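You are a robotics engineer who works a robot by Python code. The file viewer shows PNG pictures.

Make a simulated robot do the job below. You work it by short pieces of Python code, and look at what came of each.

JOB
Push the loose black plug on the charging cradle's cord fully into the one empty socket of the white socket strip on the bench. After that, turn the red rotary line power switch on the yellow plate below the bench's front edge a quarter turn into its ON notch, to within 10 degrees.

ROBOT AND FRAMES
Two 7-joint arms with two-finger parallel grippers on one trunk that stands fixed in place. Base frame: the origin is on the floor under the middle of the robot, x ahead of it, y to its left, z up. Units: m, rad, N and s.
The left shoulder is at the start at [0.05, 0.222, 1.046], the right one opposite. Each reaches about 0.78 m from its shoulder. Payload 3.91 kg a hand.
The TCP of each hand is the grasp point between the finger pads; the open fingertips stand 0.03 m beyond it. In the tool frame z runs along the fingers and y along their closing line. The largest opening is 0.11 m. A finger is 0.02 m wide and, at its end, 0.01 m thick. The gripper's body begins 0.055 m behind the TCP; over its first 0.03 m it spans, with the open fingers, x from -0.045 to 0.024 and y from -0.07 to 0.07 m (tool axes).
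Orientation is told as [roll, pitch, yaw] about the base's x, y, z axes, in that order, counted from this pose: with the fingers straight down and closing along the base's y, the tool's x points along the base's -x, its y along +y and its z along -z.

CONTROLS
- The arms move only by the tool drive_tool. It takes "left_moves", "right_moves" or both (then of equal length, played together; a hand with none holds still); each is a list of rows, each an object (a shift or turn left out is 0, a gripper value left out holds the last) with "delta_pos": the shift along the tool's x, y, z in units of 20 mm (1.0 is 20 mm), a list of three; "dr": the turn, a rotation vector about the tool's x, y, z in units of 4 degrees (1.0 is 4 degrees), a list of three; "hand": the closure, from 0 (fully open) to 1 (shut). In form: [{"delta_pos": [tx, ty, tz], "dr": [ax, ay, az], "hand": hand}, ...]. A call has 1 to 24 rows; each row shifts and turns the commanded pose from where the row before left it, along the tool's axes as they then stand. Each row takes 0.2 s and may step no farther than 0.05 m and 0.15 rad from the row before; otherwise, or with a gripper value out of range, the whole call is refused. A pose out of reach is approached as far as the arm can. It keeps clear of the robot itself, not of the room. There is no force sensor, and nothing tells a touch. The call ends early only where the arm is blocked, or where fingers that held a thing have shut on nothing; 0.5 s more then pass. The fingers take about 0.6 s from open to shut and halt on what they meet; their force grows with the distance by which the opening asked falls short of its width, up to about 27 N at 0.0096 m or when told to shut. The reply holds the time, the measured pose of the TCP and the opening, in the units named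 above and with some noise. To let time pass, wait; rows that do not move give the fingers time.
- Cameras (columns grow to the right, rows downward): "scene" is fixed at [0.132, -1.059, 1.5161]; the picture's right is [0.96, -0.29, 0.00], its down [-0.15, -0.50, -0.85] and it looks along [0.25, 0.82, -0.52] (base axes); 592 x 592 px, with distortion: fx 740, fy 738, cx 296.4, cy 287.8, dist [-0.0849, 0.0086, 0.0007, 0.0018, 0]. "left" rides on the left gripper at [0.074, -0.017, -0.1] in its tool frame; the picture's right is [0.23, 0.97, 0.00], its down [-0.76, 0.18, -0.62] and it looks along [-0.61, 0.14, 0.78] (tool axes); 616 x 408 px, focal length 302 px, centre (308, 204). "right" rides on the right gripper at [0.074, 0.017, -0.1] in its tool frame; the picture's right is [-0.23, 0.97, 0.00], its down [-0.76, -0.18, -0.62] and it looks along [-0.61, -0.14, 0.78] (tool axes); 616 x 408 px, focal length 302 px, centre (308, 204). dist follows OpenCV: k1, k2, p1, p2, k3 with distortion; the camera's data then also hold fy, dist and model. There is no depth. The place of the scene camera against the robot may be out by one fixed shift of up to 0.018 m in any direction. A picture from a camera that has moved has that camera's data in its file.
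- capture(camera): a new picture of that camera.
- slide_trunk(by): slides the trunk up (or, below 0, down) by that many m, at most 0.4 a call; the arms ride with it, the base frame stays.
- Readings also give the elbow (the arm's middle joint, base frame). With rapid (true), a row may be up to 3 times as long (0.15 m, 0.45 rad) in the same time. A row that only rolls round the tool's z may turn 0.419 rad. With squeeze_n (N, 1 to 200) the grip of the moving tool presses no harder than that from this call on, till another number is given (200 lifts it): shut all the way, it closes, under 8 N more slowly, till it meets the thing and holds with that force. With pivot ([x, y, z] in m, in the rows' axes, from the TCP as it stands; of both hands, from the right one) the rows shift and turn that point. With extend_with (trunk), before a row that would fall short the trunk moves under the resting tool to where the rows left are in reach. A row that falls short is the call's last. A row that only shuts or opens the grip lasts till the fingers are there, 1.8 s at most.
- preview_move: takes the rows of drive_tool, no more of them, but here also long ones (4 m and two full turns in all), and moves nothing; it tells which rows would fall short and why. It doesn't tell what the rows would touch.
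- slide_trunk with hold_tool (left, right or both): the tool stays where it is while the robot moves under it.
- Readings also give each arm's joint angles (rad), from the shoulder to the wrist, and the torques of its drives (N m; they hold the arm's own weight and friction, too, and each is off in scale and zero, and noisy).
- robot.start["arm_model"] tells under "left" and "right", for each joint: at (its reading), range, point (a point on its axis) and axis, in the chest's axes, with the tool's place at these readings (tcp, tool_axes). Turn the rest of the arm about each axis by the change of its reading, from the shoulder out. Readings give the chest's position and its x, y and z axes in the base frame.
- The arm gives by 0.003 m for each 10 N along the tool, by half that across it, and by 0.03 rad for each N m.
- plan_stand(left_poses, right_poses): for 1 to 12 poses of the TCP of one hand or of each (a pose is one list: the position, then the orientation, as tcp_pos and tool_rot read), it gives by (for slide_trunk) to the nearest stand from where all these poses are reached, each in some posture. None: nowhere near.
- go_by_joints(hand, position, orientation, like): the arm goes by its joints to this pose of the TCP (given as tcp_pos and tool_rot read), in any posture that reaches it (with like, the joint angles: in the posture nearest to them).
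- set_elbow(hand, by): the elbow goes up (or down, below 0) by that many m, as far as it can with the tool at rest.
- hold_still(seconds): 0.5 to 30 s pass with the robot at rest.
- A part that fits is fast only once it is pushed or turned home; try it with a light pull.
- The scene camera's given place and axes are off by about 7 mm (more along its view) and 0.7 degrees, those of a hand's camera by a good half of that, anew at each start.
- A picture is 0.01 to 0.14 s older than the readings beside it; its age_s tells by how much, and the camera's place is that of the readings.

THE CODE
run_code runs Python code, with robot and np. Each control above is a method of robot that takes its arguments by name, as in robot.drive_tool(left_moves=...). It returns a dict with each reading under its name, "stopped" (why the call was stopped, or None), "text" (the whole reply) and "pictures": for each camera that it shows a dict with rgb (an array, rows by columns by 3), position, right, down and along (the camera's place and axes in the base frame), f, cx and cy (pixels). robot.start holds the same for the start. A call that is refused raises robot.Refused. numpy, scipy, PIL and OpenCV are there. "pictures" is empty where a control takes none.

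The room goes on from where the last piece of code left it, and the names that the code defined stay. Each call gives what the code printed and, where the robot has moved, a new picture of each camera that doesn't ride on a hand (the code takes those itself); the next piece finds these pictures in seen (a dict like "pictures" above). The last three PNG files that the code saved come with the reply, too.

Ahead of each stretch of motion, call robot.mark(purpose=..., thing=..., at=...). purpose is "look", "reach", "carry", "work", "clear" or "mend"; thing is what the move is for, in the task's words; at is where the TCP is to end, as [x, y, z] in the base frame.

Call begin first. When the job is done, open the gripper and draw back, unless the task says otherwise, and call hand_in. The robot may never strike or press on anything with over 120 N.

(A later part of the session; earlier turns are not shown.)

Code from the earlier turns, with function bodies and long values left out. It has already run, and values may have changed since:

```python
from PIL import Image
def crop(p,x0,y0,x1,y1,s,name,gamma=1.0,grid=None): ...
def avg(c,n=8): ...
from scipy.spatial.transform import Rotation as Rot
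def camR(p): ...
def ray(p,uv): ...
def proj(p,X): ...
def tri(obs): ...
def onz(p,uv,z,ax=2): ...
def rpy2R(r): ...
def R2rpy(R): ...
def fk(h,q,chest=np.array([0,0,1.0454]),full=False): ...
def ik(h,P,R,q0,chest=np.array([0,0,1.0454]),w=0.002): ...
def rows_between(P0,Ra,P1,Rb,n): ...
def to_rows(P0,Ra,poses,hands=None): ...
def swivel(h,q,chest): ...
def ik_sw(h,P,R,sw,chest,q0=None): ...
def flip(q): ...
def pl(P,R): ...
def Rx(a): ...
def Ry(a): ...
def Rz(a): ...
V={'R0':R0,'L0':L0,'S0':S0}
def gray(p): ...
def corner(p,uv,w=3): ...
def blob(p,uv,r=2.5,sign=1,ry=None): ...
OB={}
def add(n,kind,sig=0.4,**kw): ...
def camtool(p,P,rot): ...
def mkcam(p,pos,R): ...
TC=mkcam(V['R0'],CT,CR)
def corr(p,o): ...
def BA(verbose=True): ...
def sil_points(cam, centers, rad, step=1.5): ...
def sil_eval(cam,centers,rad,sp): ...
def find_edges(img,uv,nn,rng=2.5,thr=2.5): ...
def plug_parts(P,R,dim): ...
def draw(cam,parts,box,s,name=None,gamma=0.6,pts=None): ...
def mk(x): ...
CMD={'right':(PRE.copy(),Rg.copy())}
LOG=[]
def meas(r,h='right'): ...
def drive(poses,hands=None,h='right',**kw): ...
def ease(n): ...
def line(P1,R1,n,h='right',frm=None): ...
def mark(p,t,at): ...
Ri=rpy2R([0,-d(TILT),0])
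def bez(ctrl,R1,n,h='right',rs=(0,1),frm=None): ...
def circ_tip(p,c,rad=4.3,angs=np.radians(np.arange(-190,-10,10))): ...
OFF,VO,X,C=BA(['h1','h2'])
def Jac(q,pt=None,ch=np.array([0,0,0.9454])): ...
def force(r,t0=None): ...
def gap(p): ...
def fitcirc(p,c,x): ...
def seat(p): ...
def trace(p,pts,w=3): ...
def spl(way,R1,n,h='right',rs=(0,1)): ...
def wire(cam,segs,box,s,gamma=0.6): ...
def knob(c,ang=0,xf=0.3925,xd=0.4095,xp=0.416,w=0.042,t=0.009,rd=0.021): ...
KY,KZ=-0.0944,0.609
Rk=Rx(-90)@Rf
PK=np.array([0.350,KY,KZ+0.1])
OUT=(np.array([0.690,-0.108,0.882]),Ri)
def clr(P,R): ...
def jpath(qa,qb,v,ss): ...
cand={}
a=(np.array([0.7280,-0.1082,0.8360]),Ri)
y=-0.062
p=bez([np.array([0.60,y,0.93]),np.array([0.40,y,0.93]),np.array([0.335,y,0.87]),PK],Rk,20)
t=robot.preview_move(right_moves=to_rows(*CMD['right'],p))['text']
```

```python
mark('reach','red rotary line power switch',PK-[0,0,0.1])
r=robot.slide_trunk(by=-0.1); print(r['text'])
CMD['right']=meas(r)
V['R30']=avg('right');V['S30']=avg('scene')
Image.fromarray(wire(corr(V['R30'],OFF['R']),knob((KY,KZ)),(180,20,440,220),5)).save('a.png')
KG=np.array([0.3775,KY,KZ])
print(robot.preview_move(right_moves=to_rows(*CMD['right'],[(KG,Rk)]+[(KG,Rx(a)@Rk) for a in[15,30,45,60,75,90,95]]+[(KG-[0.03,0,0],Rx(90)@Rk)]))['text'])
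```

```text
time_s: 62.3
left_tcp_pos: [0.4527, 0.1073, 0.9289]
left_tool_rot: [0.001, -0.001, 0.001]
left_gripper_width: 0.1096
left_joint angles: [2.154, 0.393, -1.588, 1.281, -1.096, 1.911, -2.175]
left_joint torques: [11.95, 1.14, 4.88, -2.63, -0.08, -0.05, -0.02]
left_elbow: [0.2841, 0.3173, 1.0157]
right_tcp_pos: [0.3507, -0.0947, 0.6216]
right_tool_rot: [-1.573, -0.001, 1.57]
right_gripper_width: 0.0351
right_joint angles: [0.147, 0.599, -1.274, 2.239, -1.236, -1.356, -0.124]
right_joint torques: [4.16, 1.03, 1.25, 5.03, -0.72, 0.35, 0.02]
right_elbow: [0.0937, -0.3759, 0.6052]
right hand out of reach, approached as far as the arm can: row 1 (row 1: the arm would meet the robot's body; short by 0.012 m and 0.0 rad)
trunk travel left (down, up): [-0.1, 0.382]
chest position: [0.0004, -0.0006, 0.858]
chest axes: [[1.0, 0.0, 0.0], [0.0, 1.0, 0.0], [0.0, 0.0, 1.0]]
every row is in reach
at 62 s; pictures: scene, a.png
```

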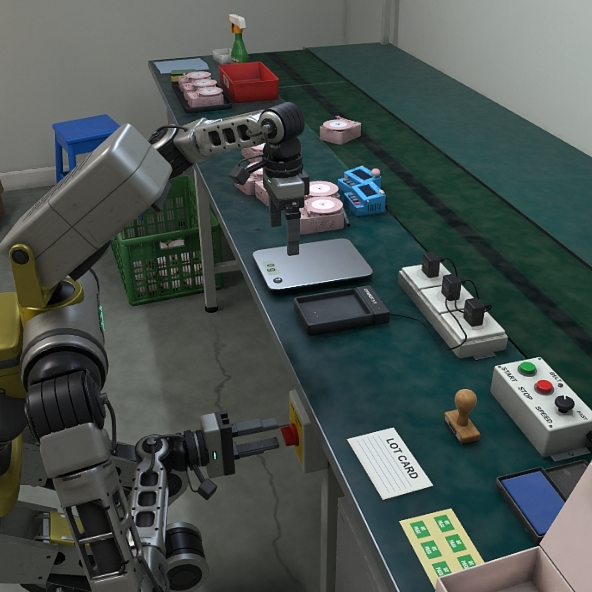

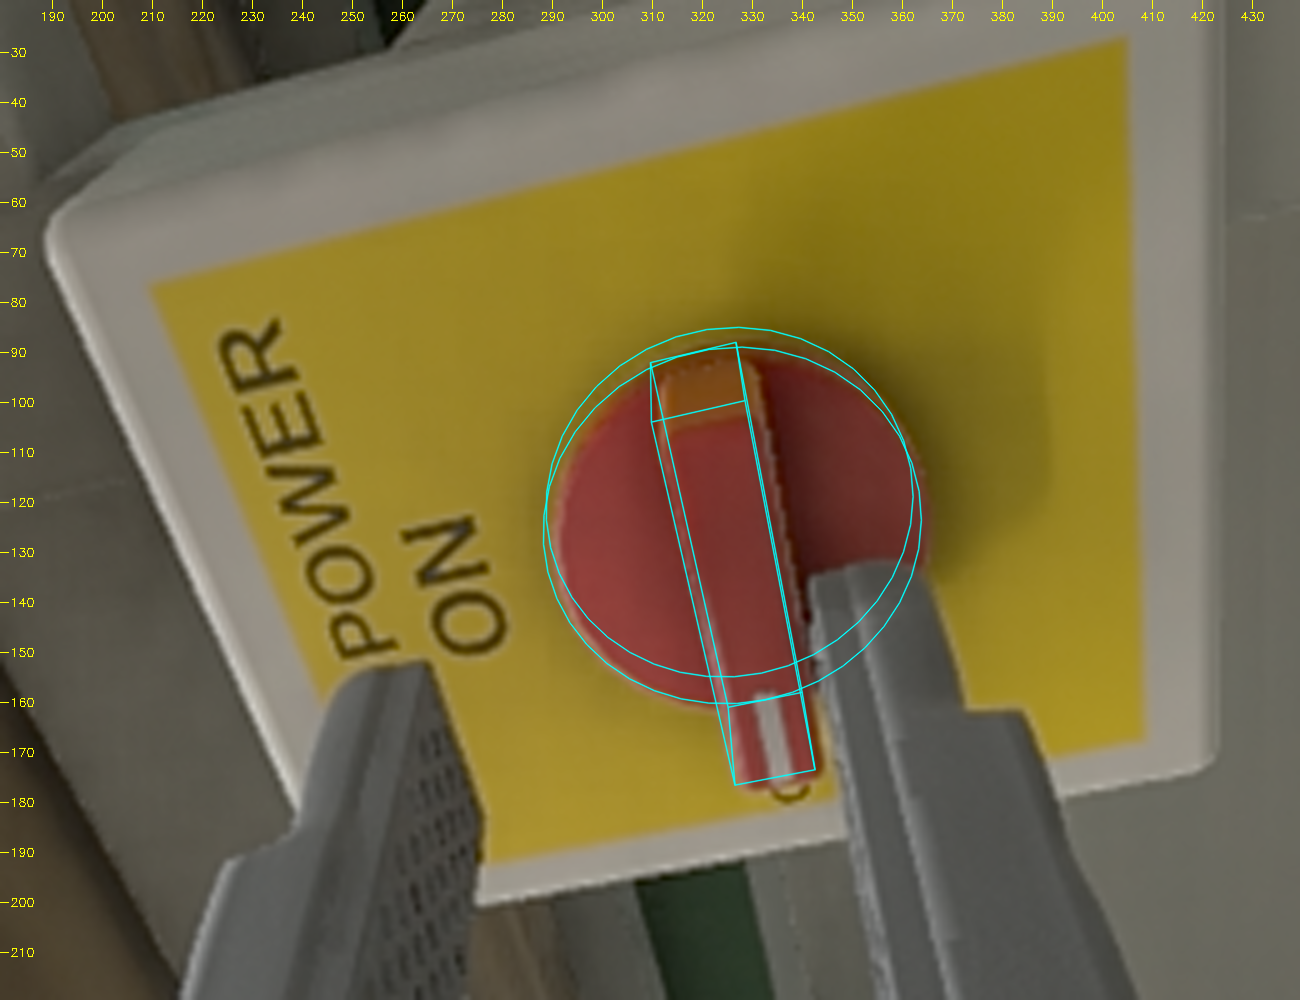

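```python
add('yTL','m',0.6,R29=(388.3,170));add('yTR','m',0.6,R29=(377,32.5),R30=(208.8,76.5));add('yBR','m',0.6,R30=(405.2,27));add('yBL','m',0.6,R29=(558,138),R30=(408.7,167.3))
add('mark','m',0.6,R29=(506.8,132),R30=(334.5,167))
OFF2,VO2,X2,C2=BA(['yTL','yTR','yBR','yBL','mark','k1','k2']); print(VO2['R29'],VO2['R30'])
KY=float(np.mean([X2[n][1] for n in['yTL','yTR','yBR','yBL']])); KZ=float(np.mean([onz(C2[k],OB['mark'][k][0],0.392,0)[2] for k in['R30']])); print(KY,KZ)
assert abs(KY+0.094)<0.002 and abs(KZ-0.6085)<0.002
KG=np.array([0.3770,KY,KZ])
mark('reach','red rotary line power switch',KG)
p=line(np.array([0.360,KY,KZ+0.001]),Rk,3)
t=robot.preview_move(right_moves=to_rows(*CMD['right'],p+[(KG,Rk)]))['text'];print(t)
if 'every row' in t:
    r=drive(p)
    if np.linalg.norm(meas(r)[0]-p[-1][0])<0.003: r=drive(line(KG,Rk,3))
    print(r['text'])
    V['R31']=avg('right');V['S31']=avg('scene')
    Image.fromarray(wire(corr(V['R31'],OFF2['R']),knob((KY,KZ),w=0.04,rd=0.02),(180,40,440,240),5)).save('a.png');crop(V['S31'],230,390,320,480,11,'b.png',0.6,10)
```

```text
chi2 71.96806300174717 169 finger [0.0096 0.0278]
{'S': array([ 0.0105, -0.0052,  0.0013,  0.0046, -0.012 ,  0.0021]), 'L': array([-0.0002, -0.0004,  0.0033,  0.0005,  0.0015,  0.0055]), 'R': array([ 0.0001,  0.0002,  0.0012,  0.0029,  0.0016, -0.002 ])} sdR [0.0003 0.0006 0.0006 0.0016 0.0014 0.0013]
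k1 [ 0.3924 -0.0737  0.6115] [1.1 1.4 3. ] {'S0': 0.0, 'R0': 0.2, 'R1': 0.2}
k2 [ 0.3918 -0.1143  0.6124] [1.  1.3 2.8] {'S0': 0.2, 'R0': 0.3, 'R1': 0.1}
yTL [ 0.4156 -0.0544  0.663 ] [0.9 0.8 0.6] {'S0': 0.4, 'R0': 0.3, 'R1': 0.3, 'R29': 0.2}
yTR [ 0.4161 -0.1336  0.6634] [0.8 0.4 0.4] {'S0': 0.4, 'R0': 0.5, 'R1': 0.7, 'R29': 0.2, 'R30': 0.1}
yBR [ 0.4162 -0.1333  0.5629] [1.  0.5 0.7] {'S0': 0.8, 'R0': 0.4, 'R1': 0.3, 'R30': 0.1}
yBL [ 0.4169 -0.0532  0.5628] [1.  0.8 0.7] {'R0': 0.3, 'R1': 0.4, 'R29': 0.2, 'R30': 0.2}
mark [ 0.3915 -0.0799  0.6081] [1.1 0.7 0.5] {'R29': 0.1, 'R30': 0.1}
[ 0.0001 -0.      0.      0.0001 -0.0001  0.0002] [-0.0002 -0.0003 -0.0001  0.0003 -0.0001 -0.0001]
-0.09361829286189562 0.6080778136122352
every row is in reach
t 63.8 stopped None pos [ 0.3596 -0.093   0.6086] err mm [-0.4  0.6 -0.5] rot err deg [ 0.06 -0.13 -0.05] w 0.0351
   q [0.316, 0.62, -1.435, 2.183, -1.175, -1.464, -0.031] tau [6.18, 0.99, 1.42, 4.83, -0.57, 0.05, -0.01] chest [0.0004, -0.0006, 0.8579] elbow [0.1319, -0.3788, 0.6179]
t 64.9 stopped None pos [ 0.3764 -0.0925  0.608 ] err mm [-0.6  1.1 -0.1] rot err deg [ 0.06 -0.13 -0.05] w 0.0351
   q [0.342, 0.611, -1.403, 2.152, -1.134, -1.431, -0.023] tau [6.64, 1.0, 1.46, 4.67, -0.71, -0.03, 0.01] chest [0.0004, -0.0006, 0.858] elbow [0.1411, -0.3761, 0.6224]
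time_s: 64.9
left_tcp_pos: [0.4538, 0.1061, 0.9276]
left_tool_rot: [0.001, -0.001, 0.002]
left_gripper_width: 0.1096
left_joint angles: [2.154, 0.393, -1.588, 1.283, -1.096, 1.909, -2.173]
left_joint torques: [12.31, 0.4, 4.97, -2.9, 0.0, 0.06, -0.09]
left_elbow: [0.288, 0.3189, 1.0151]
right_tcp_pos: [0.3764, -0.0925, 0.608]
right_tool_rot: [-1.573, -0.001, 1.57]
right_gripper_width: 0.0351
right_joint angles: [0.342, 0.611, -1.403, 2.152, -1.134, -1.431, -0.023]
right_joint torques: [6.64, 1.0, 1.46, 4.67, -0.71, -0.03, 0.01]
right_elbow: [0.1411, -0.3761, 0.6224]
right joints allow a turn about the tool's z of: [0.698, -3.316]
trunk travel left (down, up): [-0.1, 0.382]
chest position: [0.0004, -0.0006, 0.858]
chest axes: [[1.0, 0.0, 0.0], [0.0, 1.0, 0.0], [0.0, 0.0, 1.0]]
at 65 s; pictures: scene, a.png, b.png
```

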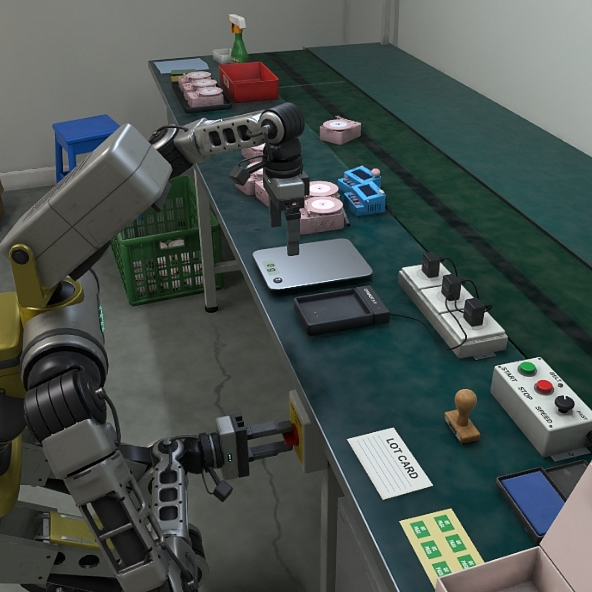

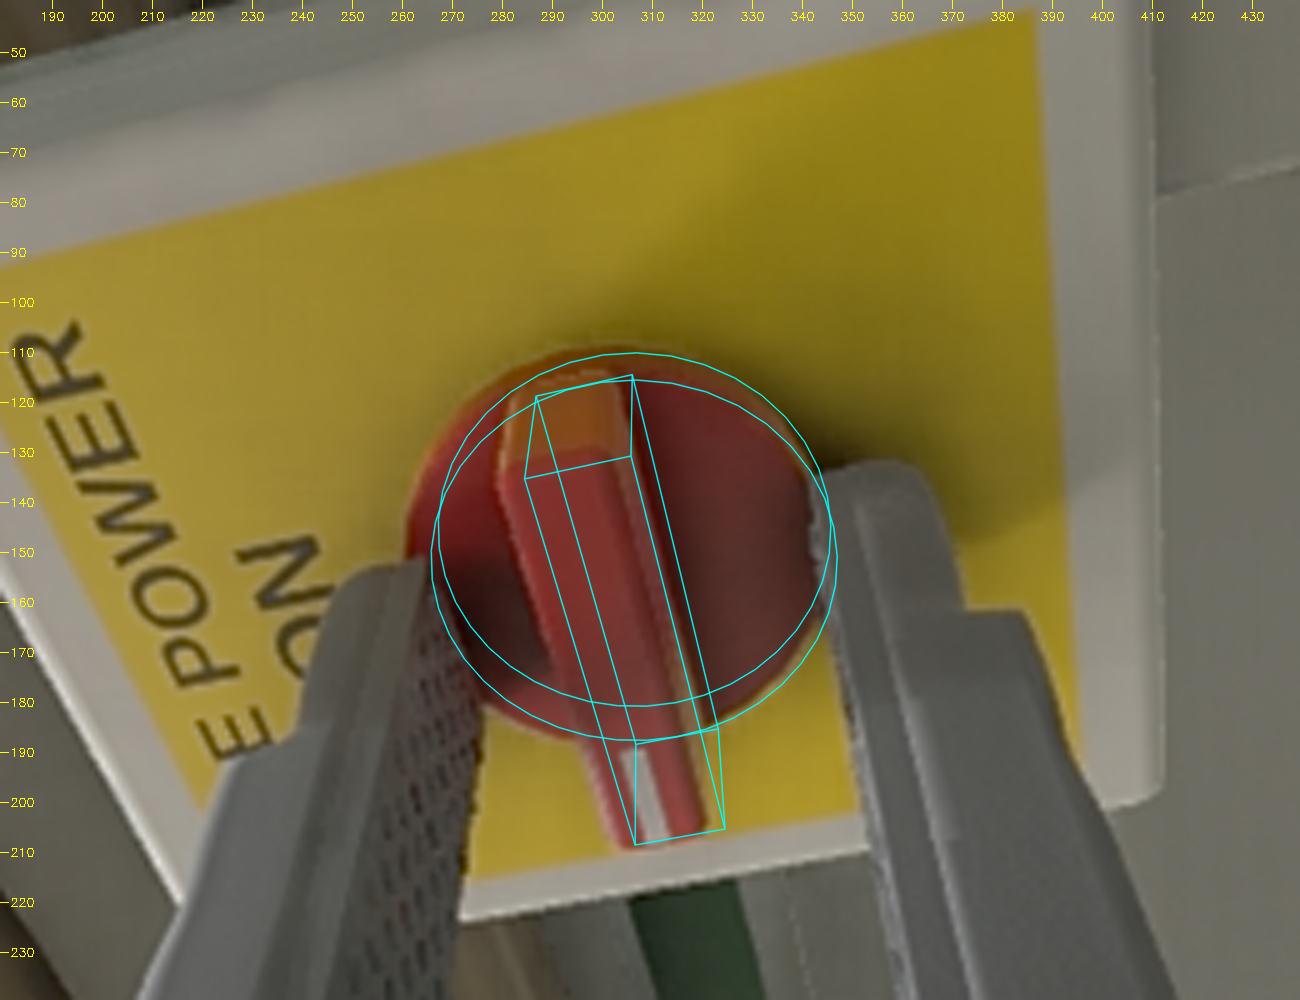

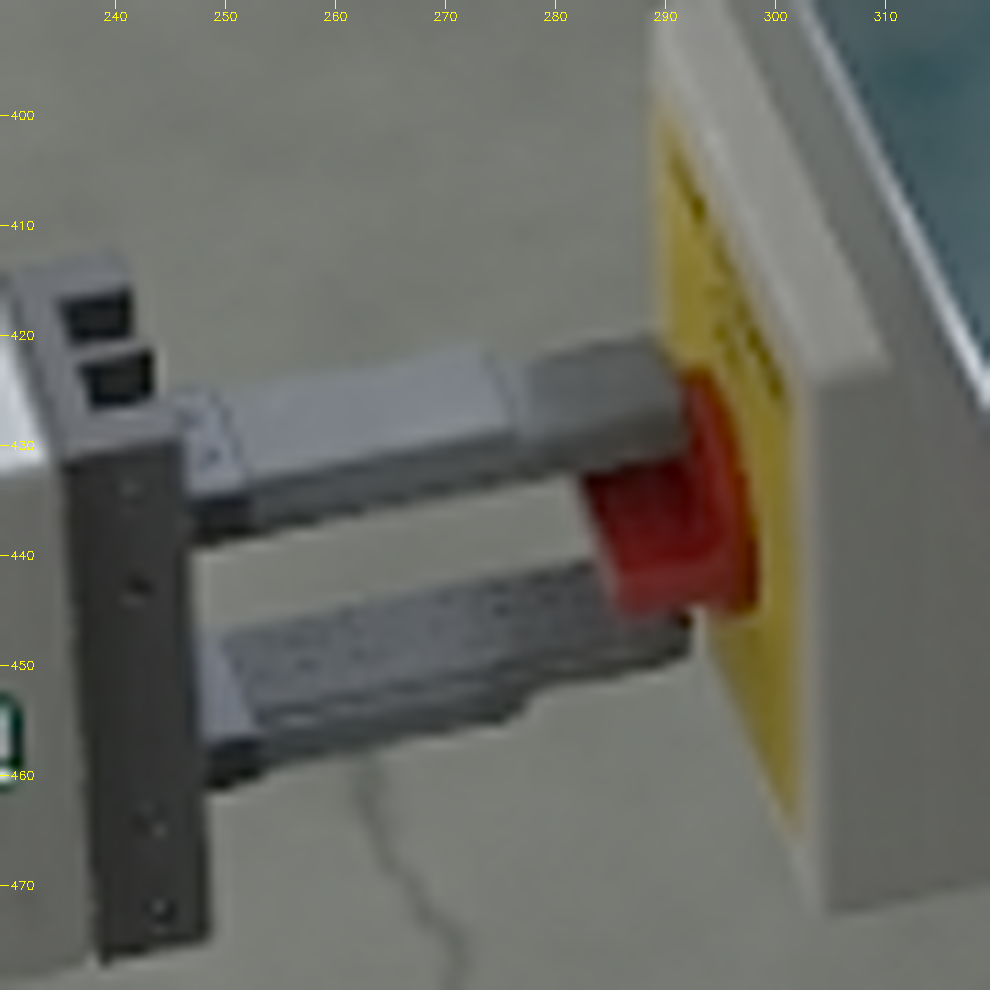

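```python
tc=corr(TC,OFF2['R'])
zf=0.3918-0.3767
print('mark in tool',onz(tc,(308.5,198.5),zf),'bar ends',onz(tc,(291,132),zf),onz(tc,(311.5,207.7),zf))
for n,top in [(9,92),(6,92),(12,95)]:
    print(n,robot.preview_move(right_moves=to_rows(*CMD['right'],[(KG+[0,0,0.0015],Rx(top*s)@Rk) for s in ease(n)]))['text'])
```

```text
mark in tool [-0.0129 -0.0024  0.0151] bar ends [ 0.0219 -0.0017  0.0151] [-0.0188 -0.0022  0.0151]
9 every row is in reach
6 every row is in reach
12 every row is in reach
at 65 s; pictures: scene
```

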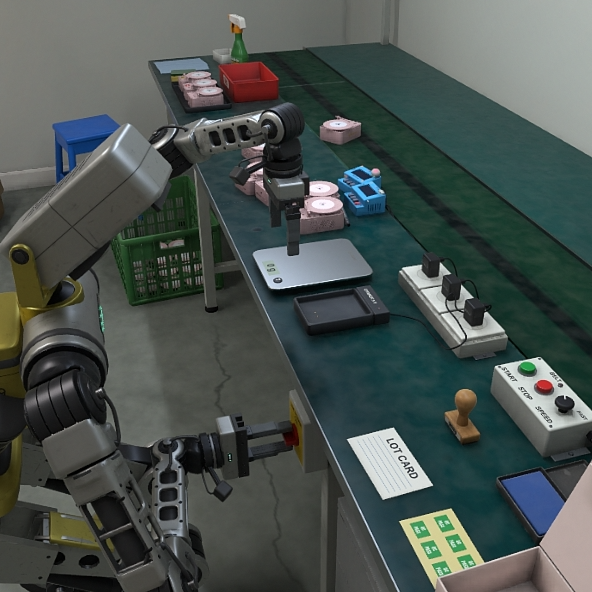

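```python
KG2=KG+[0.0005,-0.0012,0.0019]
mark('reach','red rotary line power switch',KG2)
r=drive([(KG2,Rk),(KG2,Rk)],[0.8,1.0])
V['R32']=avg('right',4)
if 0.005<r['right_gripper_width']<0.014:
    mark('work','red rotary line power switch, a quarter turn to ON',KG2)
    an=np.diff(np.r_[0,90.5*ease(10)])
    rows=[{'dr':[0,0,float(a/4)]} for a in an]
    t=robot.preview_move(right_moves=rows)['text'];print(t)
    if 'every row' in t:
        r=robot.drive_tool(right_moves=rows); LOG.append(r); CMD['right']=(KG2,Rx(90.5)@Rk); print(r['text'])
        P,R=meas(r); print('turned',np.degrees(Rot.from_matrix(R@Rk.T).as_rotvec()),(P-KG2)*1000)
V['R33']=avg('right');V['S33']=avg('scene')
crop(V['R32'],180,40,440,240,3,'c.png',0.6,20);crop(V['R33'],150,20,470,280,4,'a.png',0.6,20);crop(V['S33'],230,390,320,480,11,'b.png',0.6,10);
```

```text
t 65.6 stopped None pos [ 0.3773 -0.0924  0.6099] err mm [-0.2  2.4 -0.1] rot err deg [ 0.06 -0.24  0.01] w 0.0098
   q [0.342, 0.613, -1.401, 2.157, -1.133, -1.431, -0.026] tau [7.17, 1.92, 2.47, 4.7, -0.63, -0.79, 0.03] chest [0.0004, -0.0005, 0.8579] elbow [0.1411, -0.3761, 0.6224]
every row is in reach
time_s: 68.1
left_tcp_pos: [0.4534, 0.1061, 0.9277]
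left_tool_rot: [0.001, -0.001, 0.002]
left_gripper_width: 0.1096
left_joint angles: [2.152, 0.394, -1.588, 1.285, -1.096, 1.909, -2.173]
left_joint torques: [12.18, 0.35, 5.3, -2.92, -0.01, 0.04, -0.04]
left_elbow: [0.2867, 0.3173, 1.0146]
right_tcp_pos: [0.3776, -0.0946, 0.6122]
right_tool_rot: [3.068, -1.566, -3.072]
right_gripper_width: 0.0099
right_joint angles: [0.243, 0.6, -1.295, 2.164, -1.169, -1.354, 1.506]
right_joint torques: [2.65, 0.98, 0.67, 2.24, 0.59, 0.57, 0.2]
right_elbow: [0.1171, -0.3754, 0.6089]
right joints allow a turn about the tool's z of: [0.0, -4.887]
trunk travel left (down, up): [-0.1, 0.382]
chest position: [-0.0, -0.0006, 0.8583]
chest axes: [[1.0, 0.0, 0.0007], [0.0, 1.0, 0.0], [-0.0007, 0.0, 1.0]]
turned [90.0193 -0.3953  0.0353] [0.1    0.2183 2.2222]
at 68 s; pictures: scene, c.png, a.png, b.png
```

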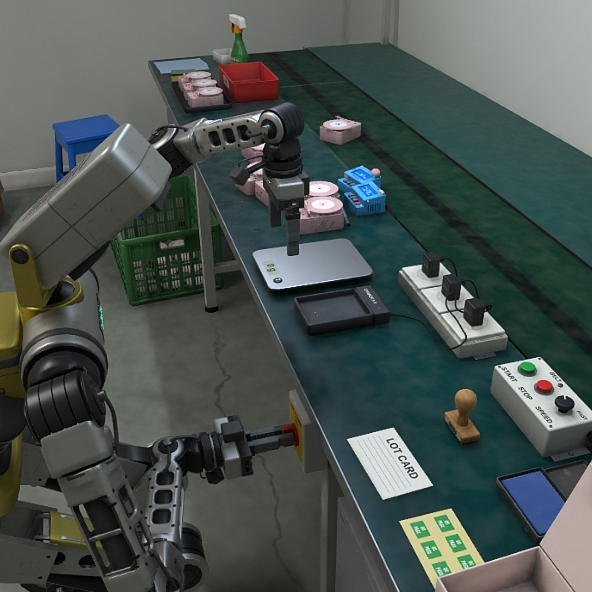

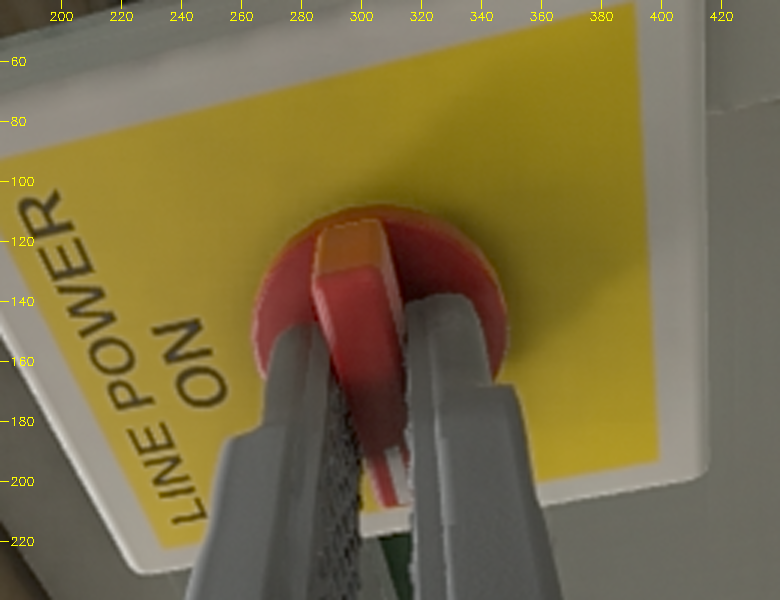

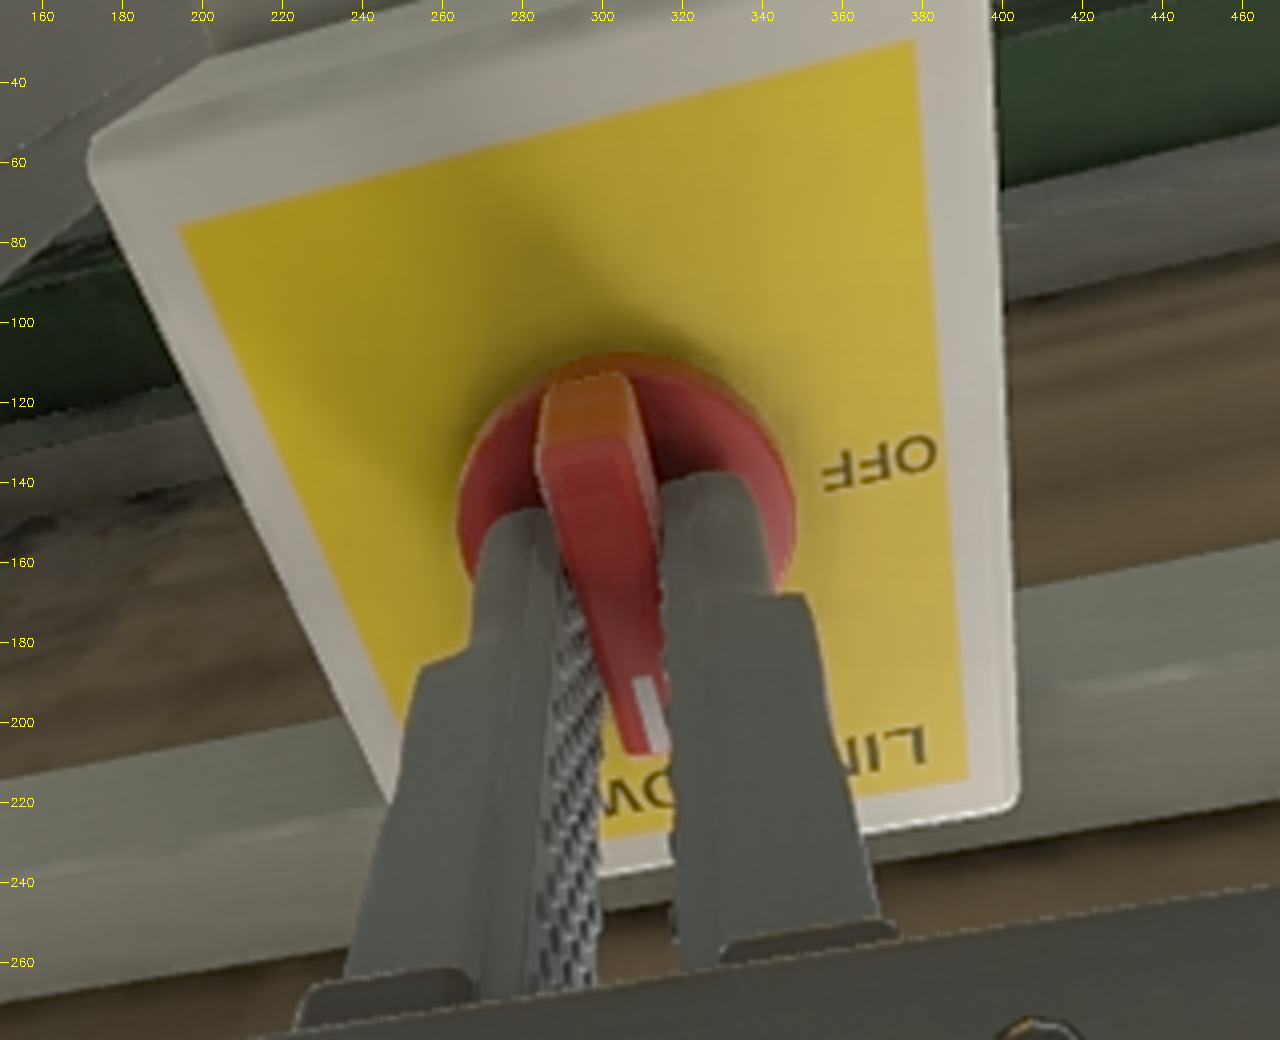

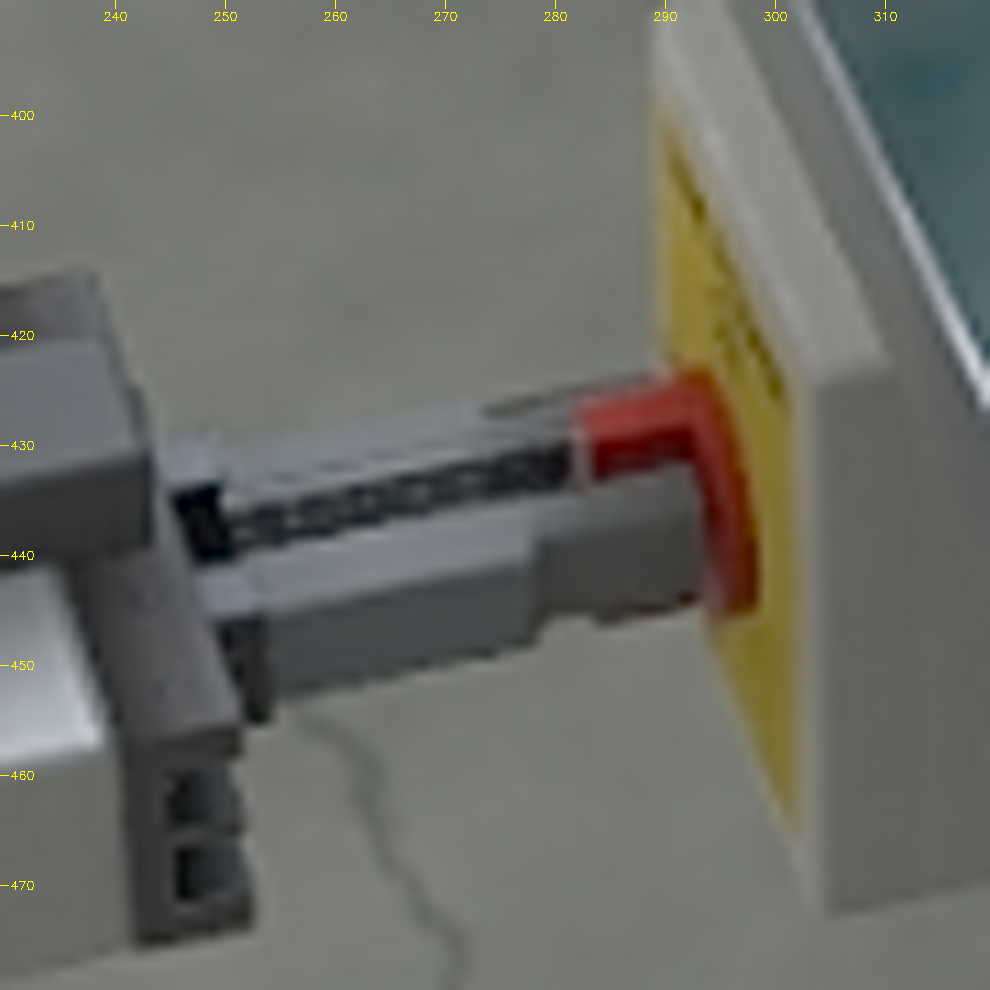

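```python
Rn=CMD['right'][1]
for END in [np.array([0.315,-0.095,0.69]),np.array([0.33,-0.095,0.68]),np.array([0.34,-0.095,0.67])]:
    p=[(KG2,Rn),(KG2,Rn)]+bez([KG2+[-0.035,0,0.012],END],Ry(12)@Rx(85)@Rk,6,rs=(0.25,1))
    t=robot.preview_move(right_moves=to_rows(*CMD['right'],p))['text'];print(END,t)
    if 'every row' in t:
        mark('clear','red rotary line power switch',END)
        r=drive(p,[0.6,0.5,0.3,0.1,0,None,None,None]); break
V['R34']=avg('right');V['S34']=avg('scene',16)
c=corr(V['R34'],OFF2['R'])
Image.fromarray(wire(c,knob((KY,0.6095),90,w=0.04,rd=0.02,t=0.01),(130,0,470,200),4)).save('a.png')
Image.fromarray(np.hstack([wire(mkcam(V['S34'],C2['S0']['position'],camR(C2['S0'])),knob((KY,0.6095),90,w=0.04,rd=0.02,t=0.01),(270,410,310,460),18),crop(V['S34'],270,410,310,460,18,None,0.6,10)])).save('b.png')
crop(V['S34'],390,240,520,370,9,'c.png',0.8,10);
```

```text
[ 0.315 -0.095  0.69 ] right hand would fall short: row 7 (row 7: the arm would meet the robot's body; short by 0.018 m and 0.052 rad; no clear posture reaches the last pose from here; it does with the tool turned by [-0.087, 0.332, -0.401] rad about the base axes; with extend_with the robot looks for a place from which the rows are in reach)
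[ 0.33  -0.095  0.68 ] right hand would fall short: row 8 (row 8: joint 4 at its end (1 is at the shoulder); short by 0.008 m and 0.017 rad; the last pose is in reach with the trunk moved by 0.05 m; with extend_with the robot looks for a place from which the rows are in reach)
[ 0.34  -0.095  0.67 ] every row is in reach
t 70.4 stopped None pos [ 0.3406 -0.0947  0.6688] err mm [ 0.6  0.3 -1.2] rot err deg [0.06 0.22 0.09] w 0.1097
   q [0.248, 0.552, -1.258, 2.505, -0.894, -1.578, 1.042] tau [5.76, 0.55, 1.42, 4.92, -0.49, 0.48, 0.01] chest [0.0004, -0.0006, 0.8583] elbow [0.119, -0.3644, 0.6056]
at 70 s; pictures: scene, a.png, b.png, c.png
```

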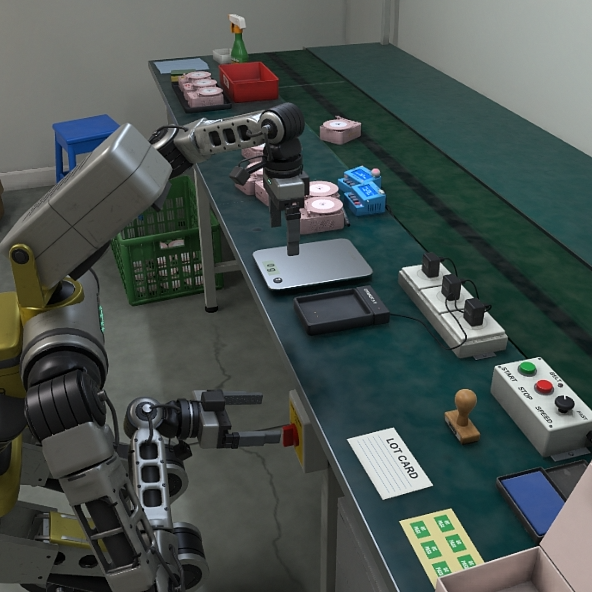

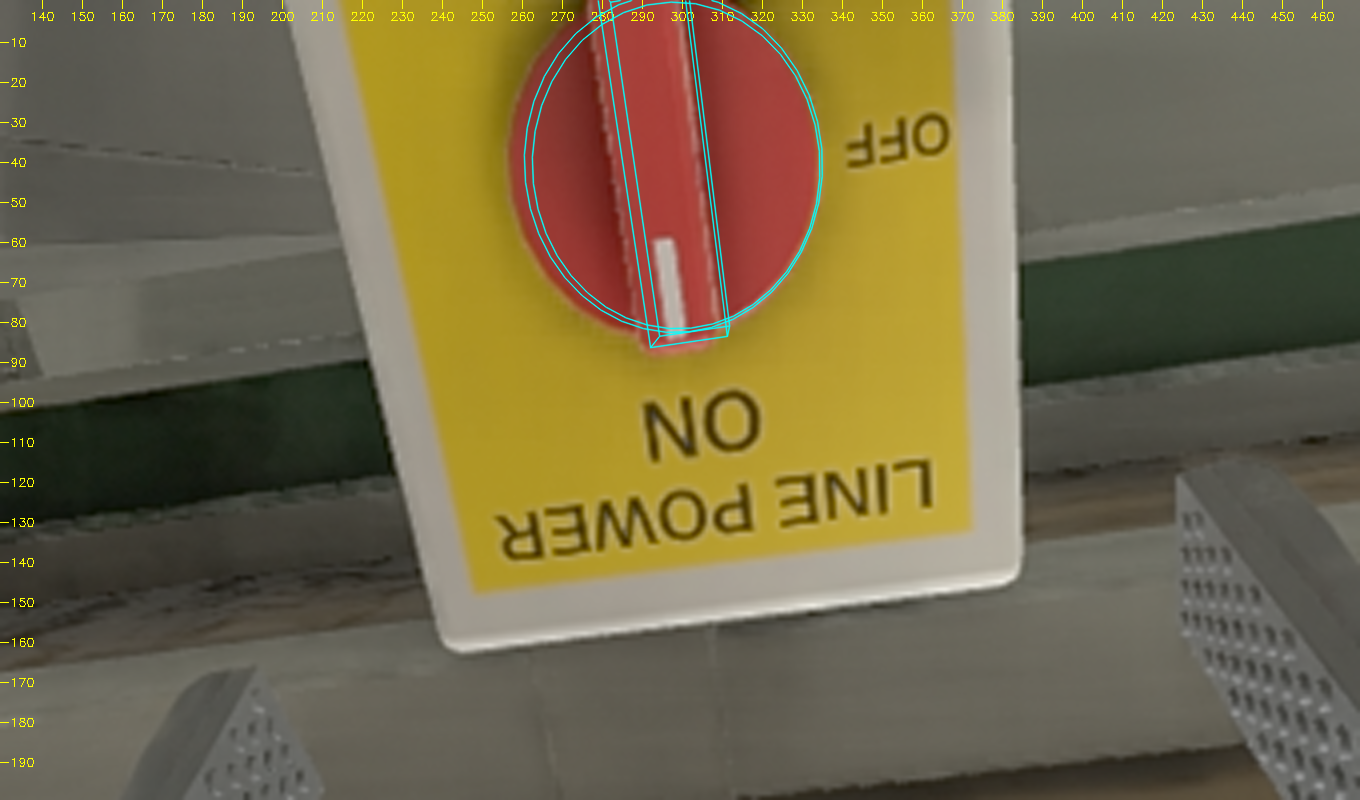

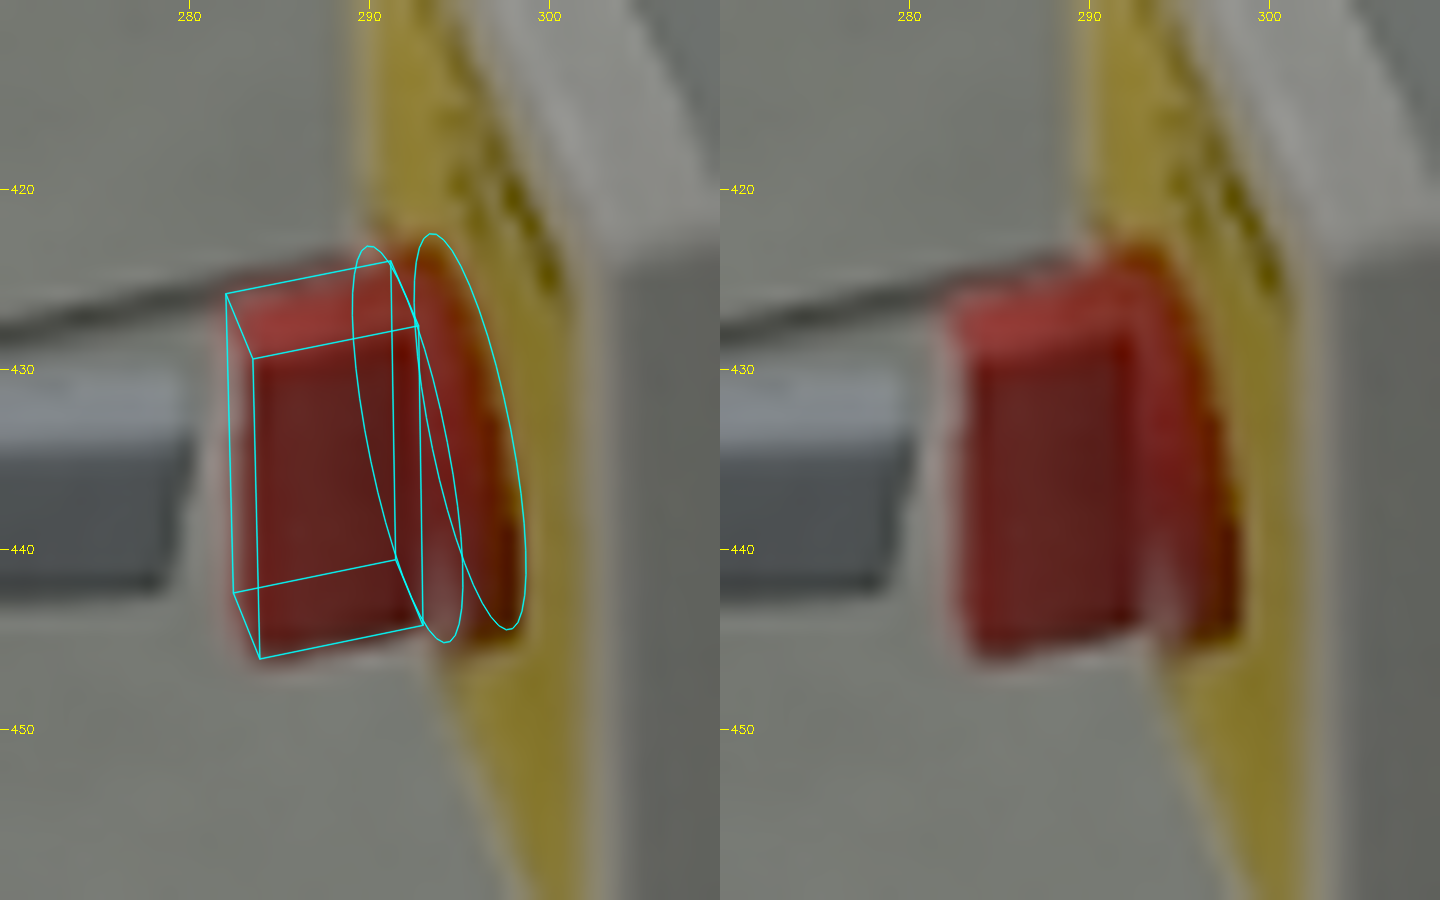

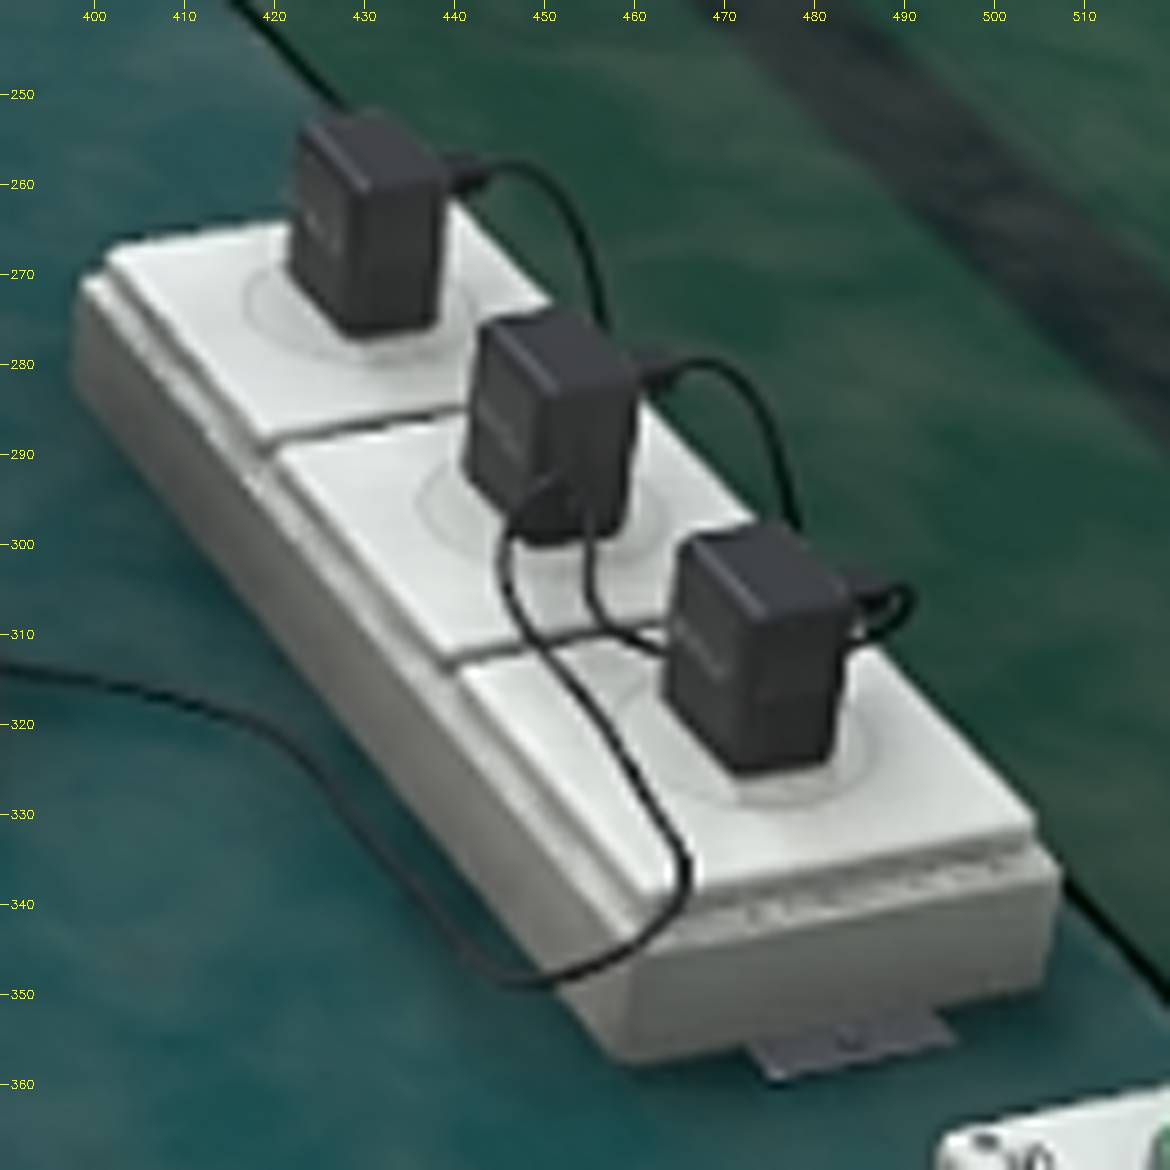

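```python
a=onz(c,(288.7,2),0.392,0);b=onz(c,(298.5,84),0.392,0);print('angle from upright',np.degrees(np.arctan2(b[1]-a[1],b[2]-a[2])))
L=avg('left');crop(L,100,50,400,260,4,'a.png',0.8,20)
Image.fromarray(np.hstack([crop(V['S0'],240,140,592,592,2,None),crop(V['S34'],240,140,592,592,2,None)])).save('b.png')
Image.fromarray(np.hstack([crop(V['S0'],355,280,395,325,12,None),crop(V['S34'],355,280,395,325,12,None)])).save('c.png')
```

```text
angle from upright -1.3404070122679075
at 70 s; pictures: a.png, b.png, c.png
```

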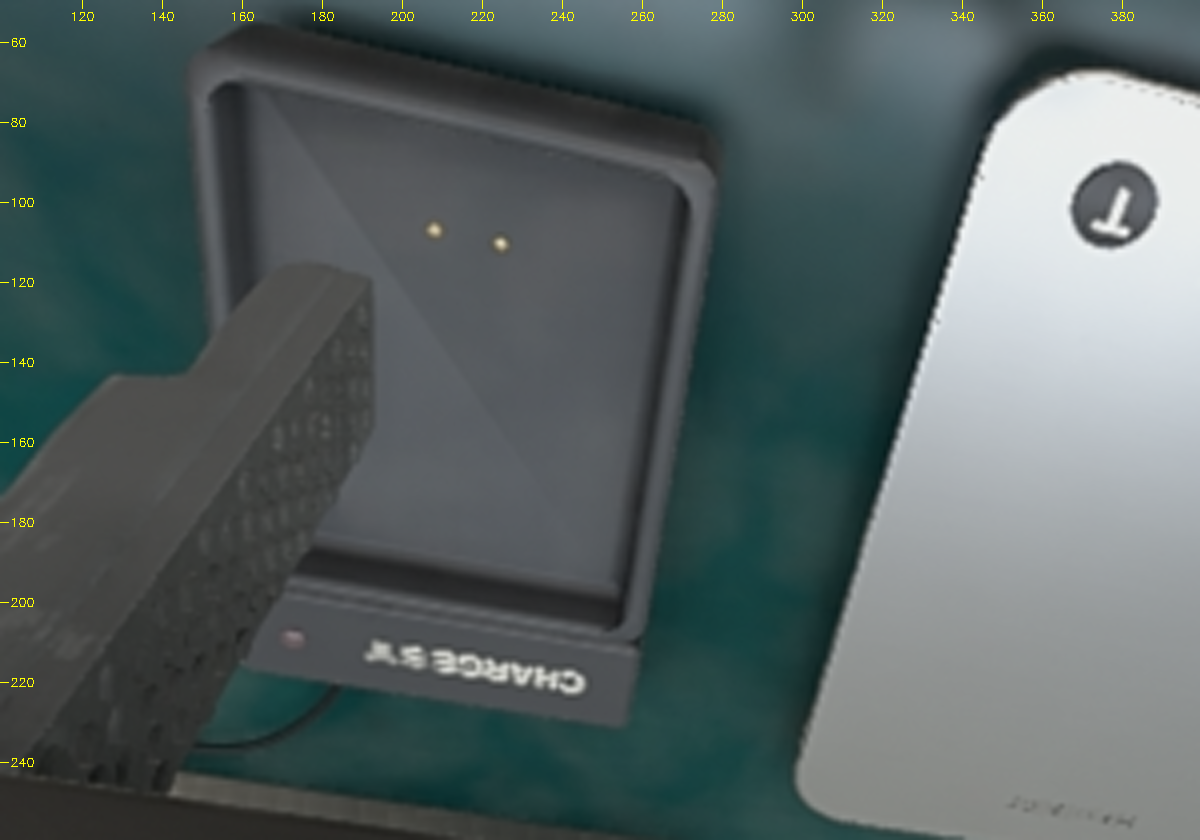

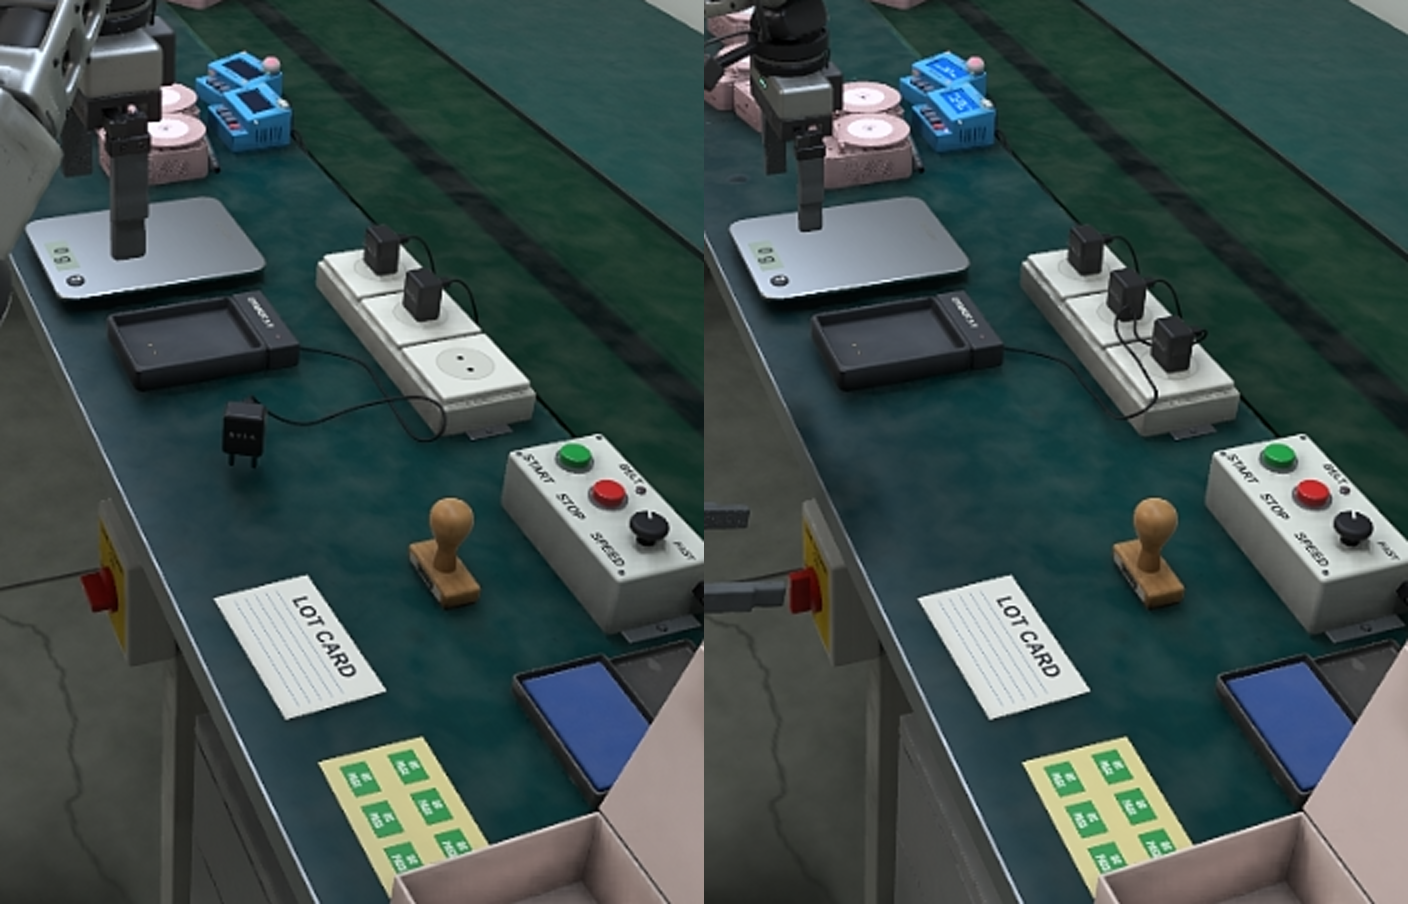

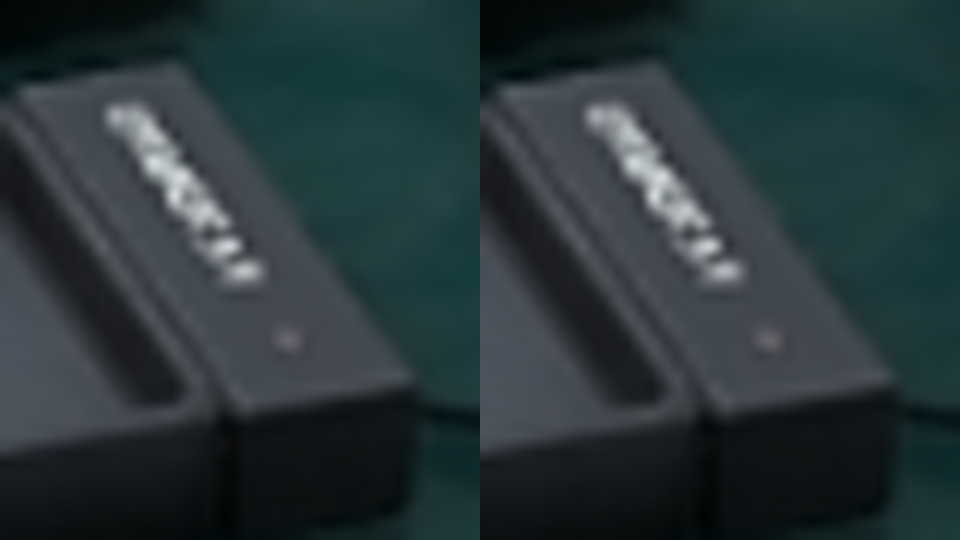

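Request:
hand_in()

```text
Handed in.
```

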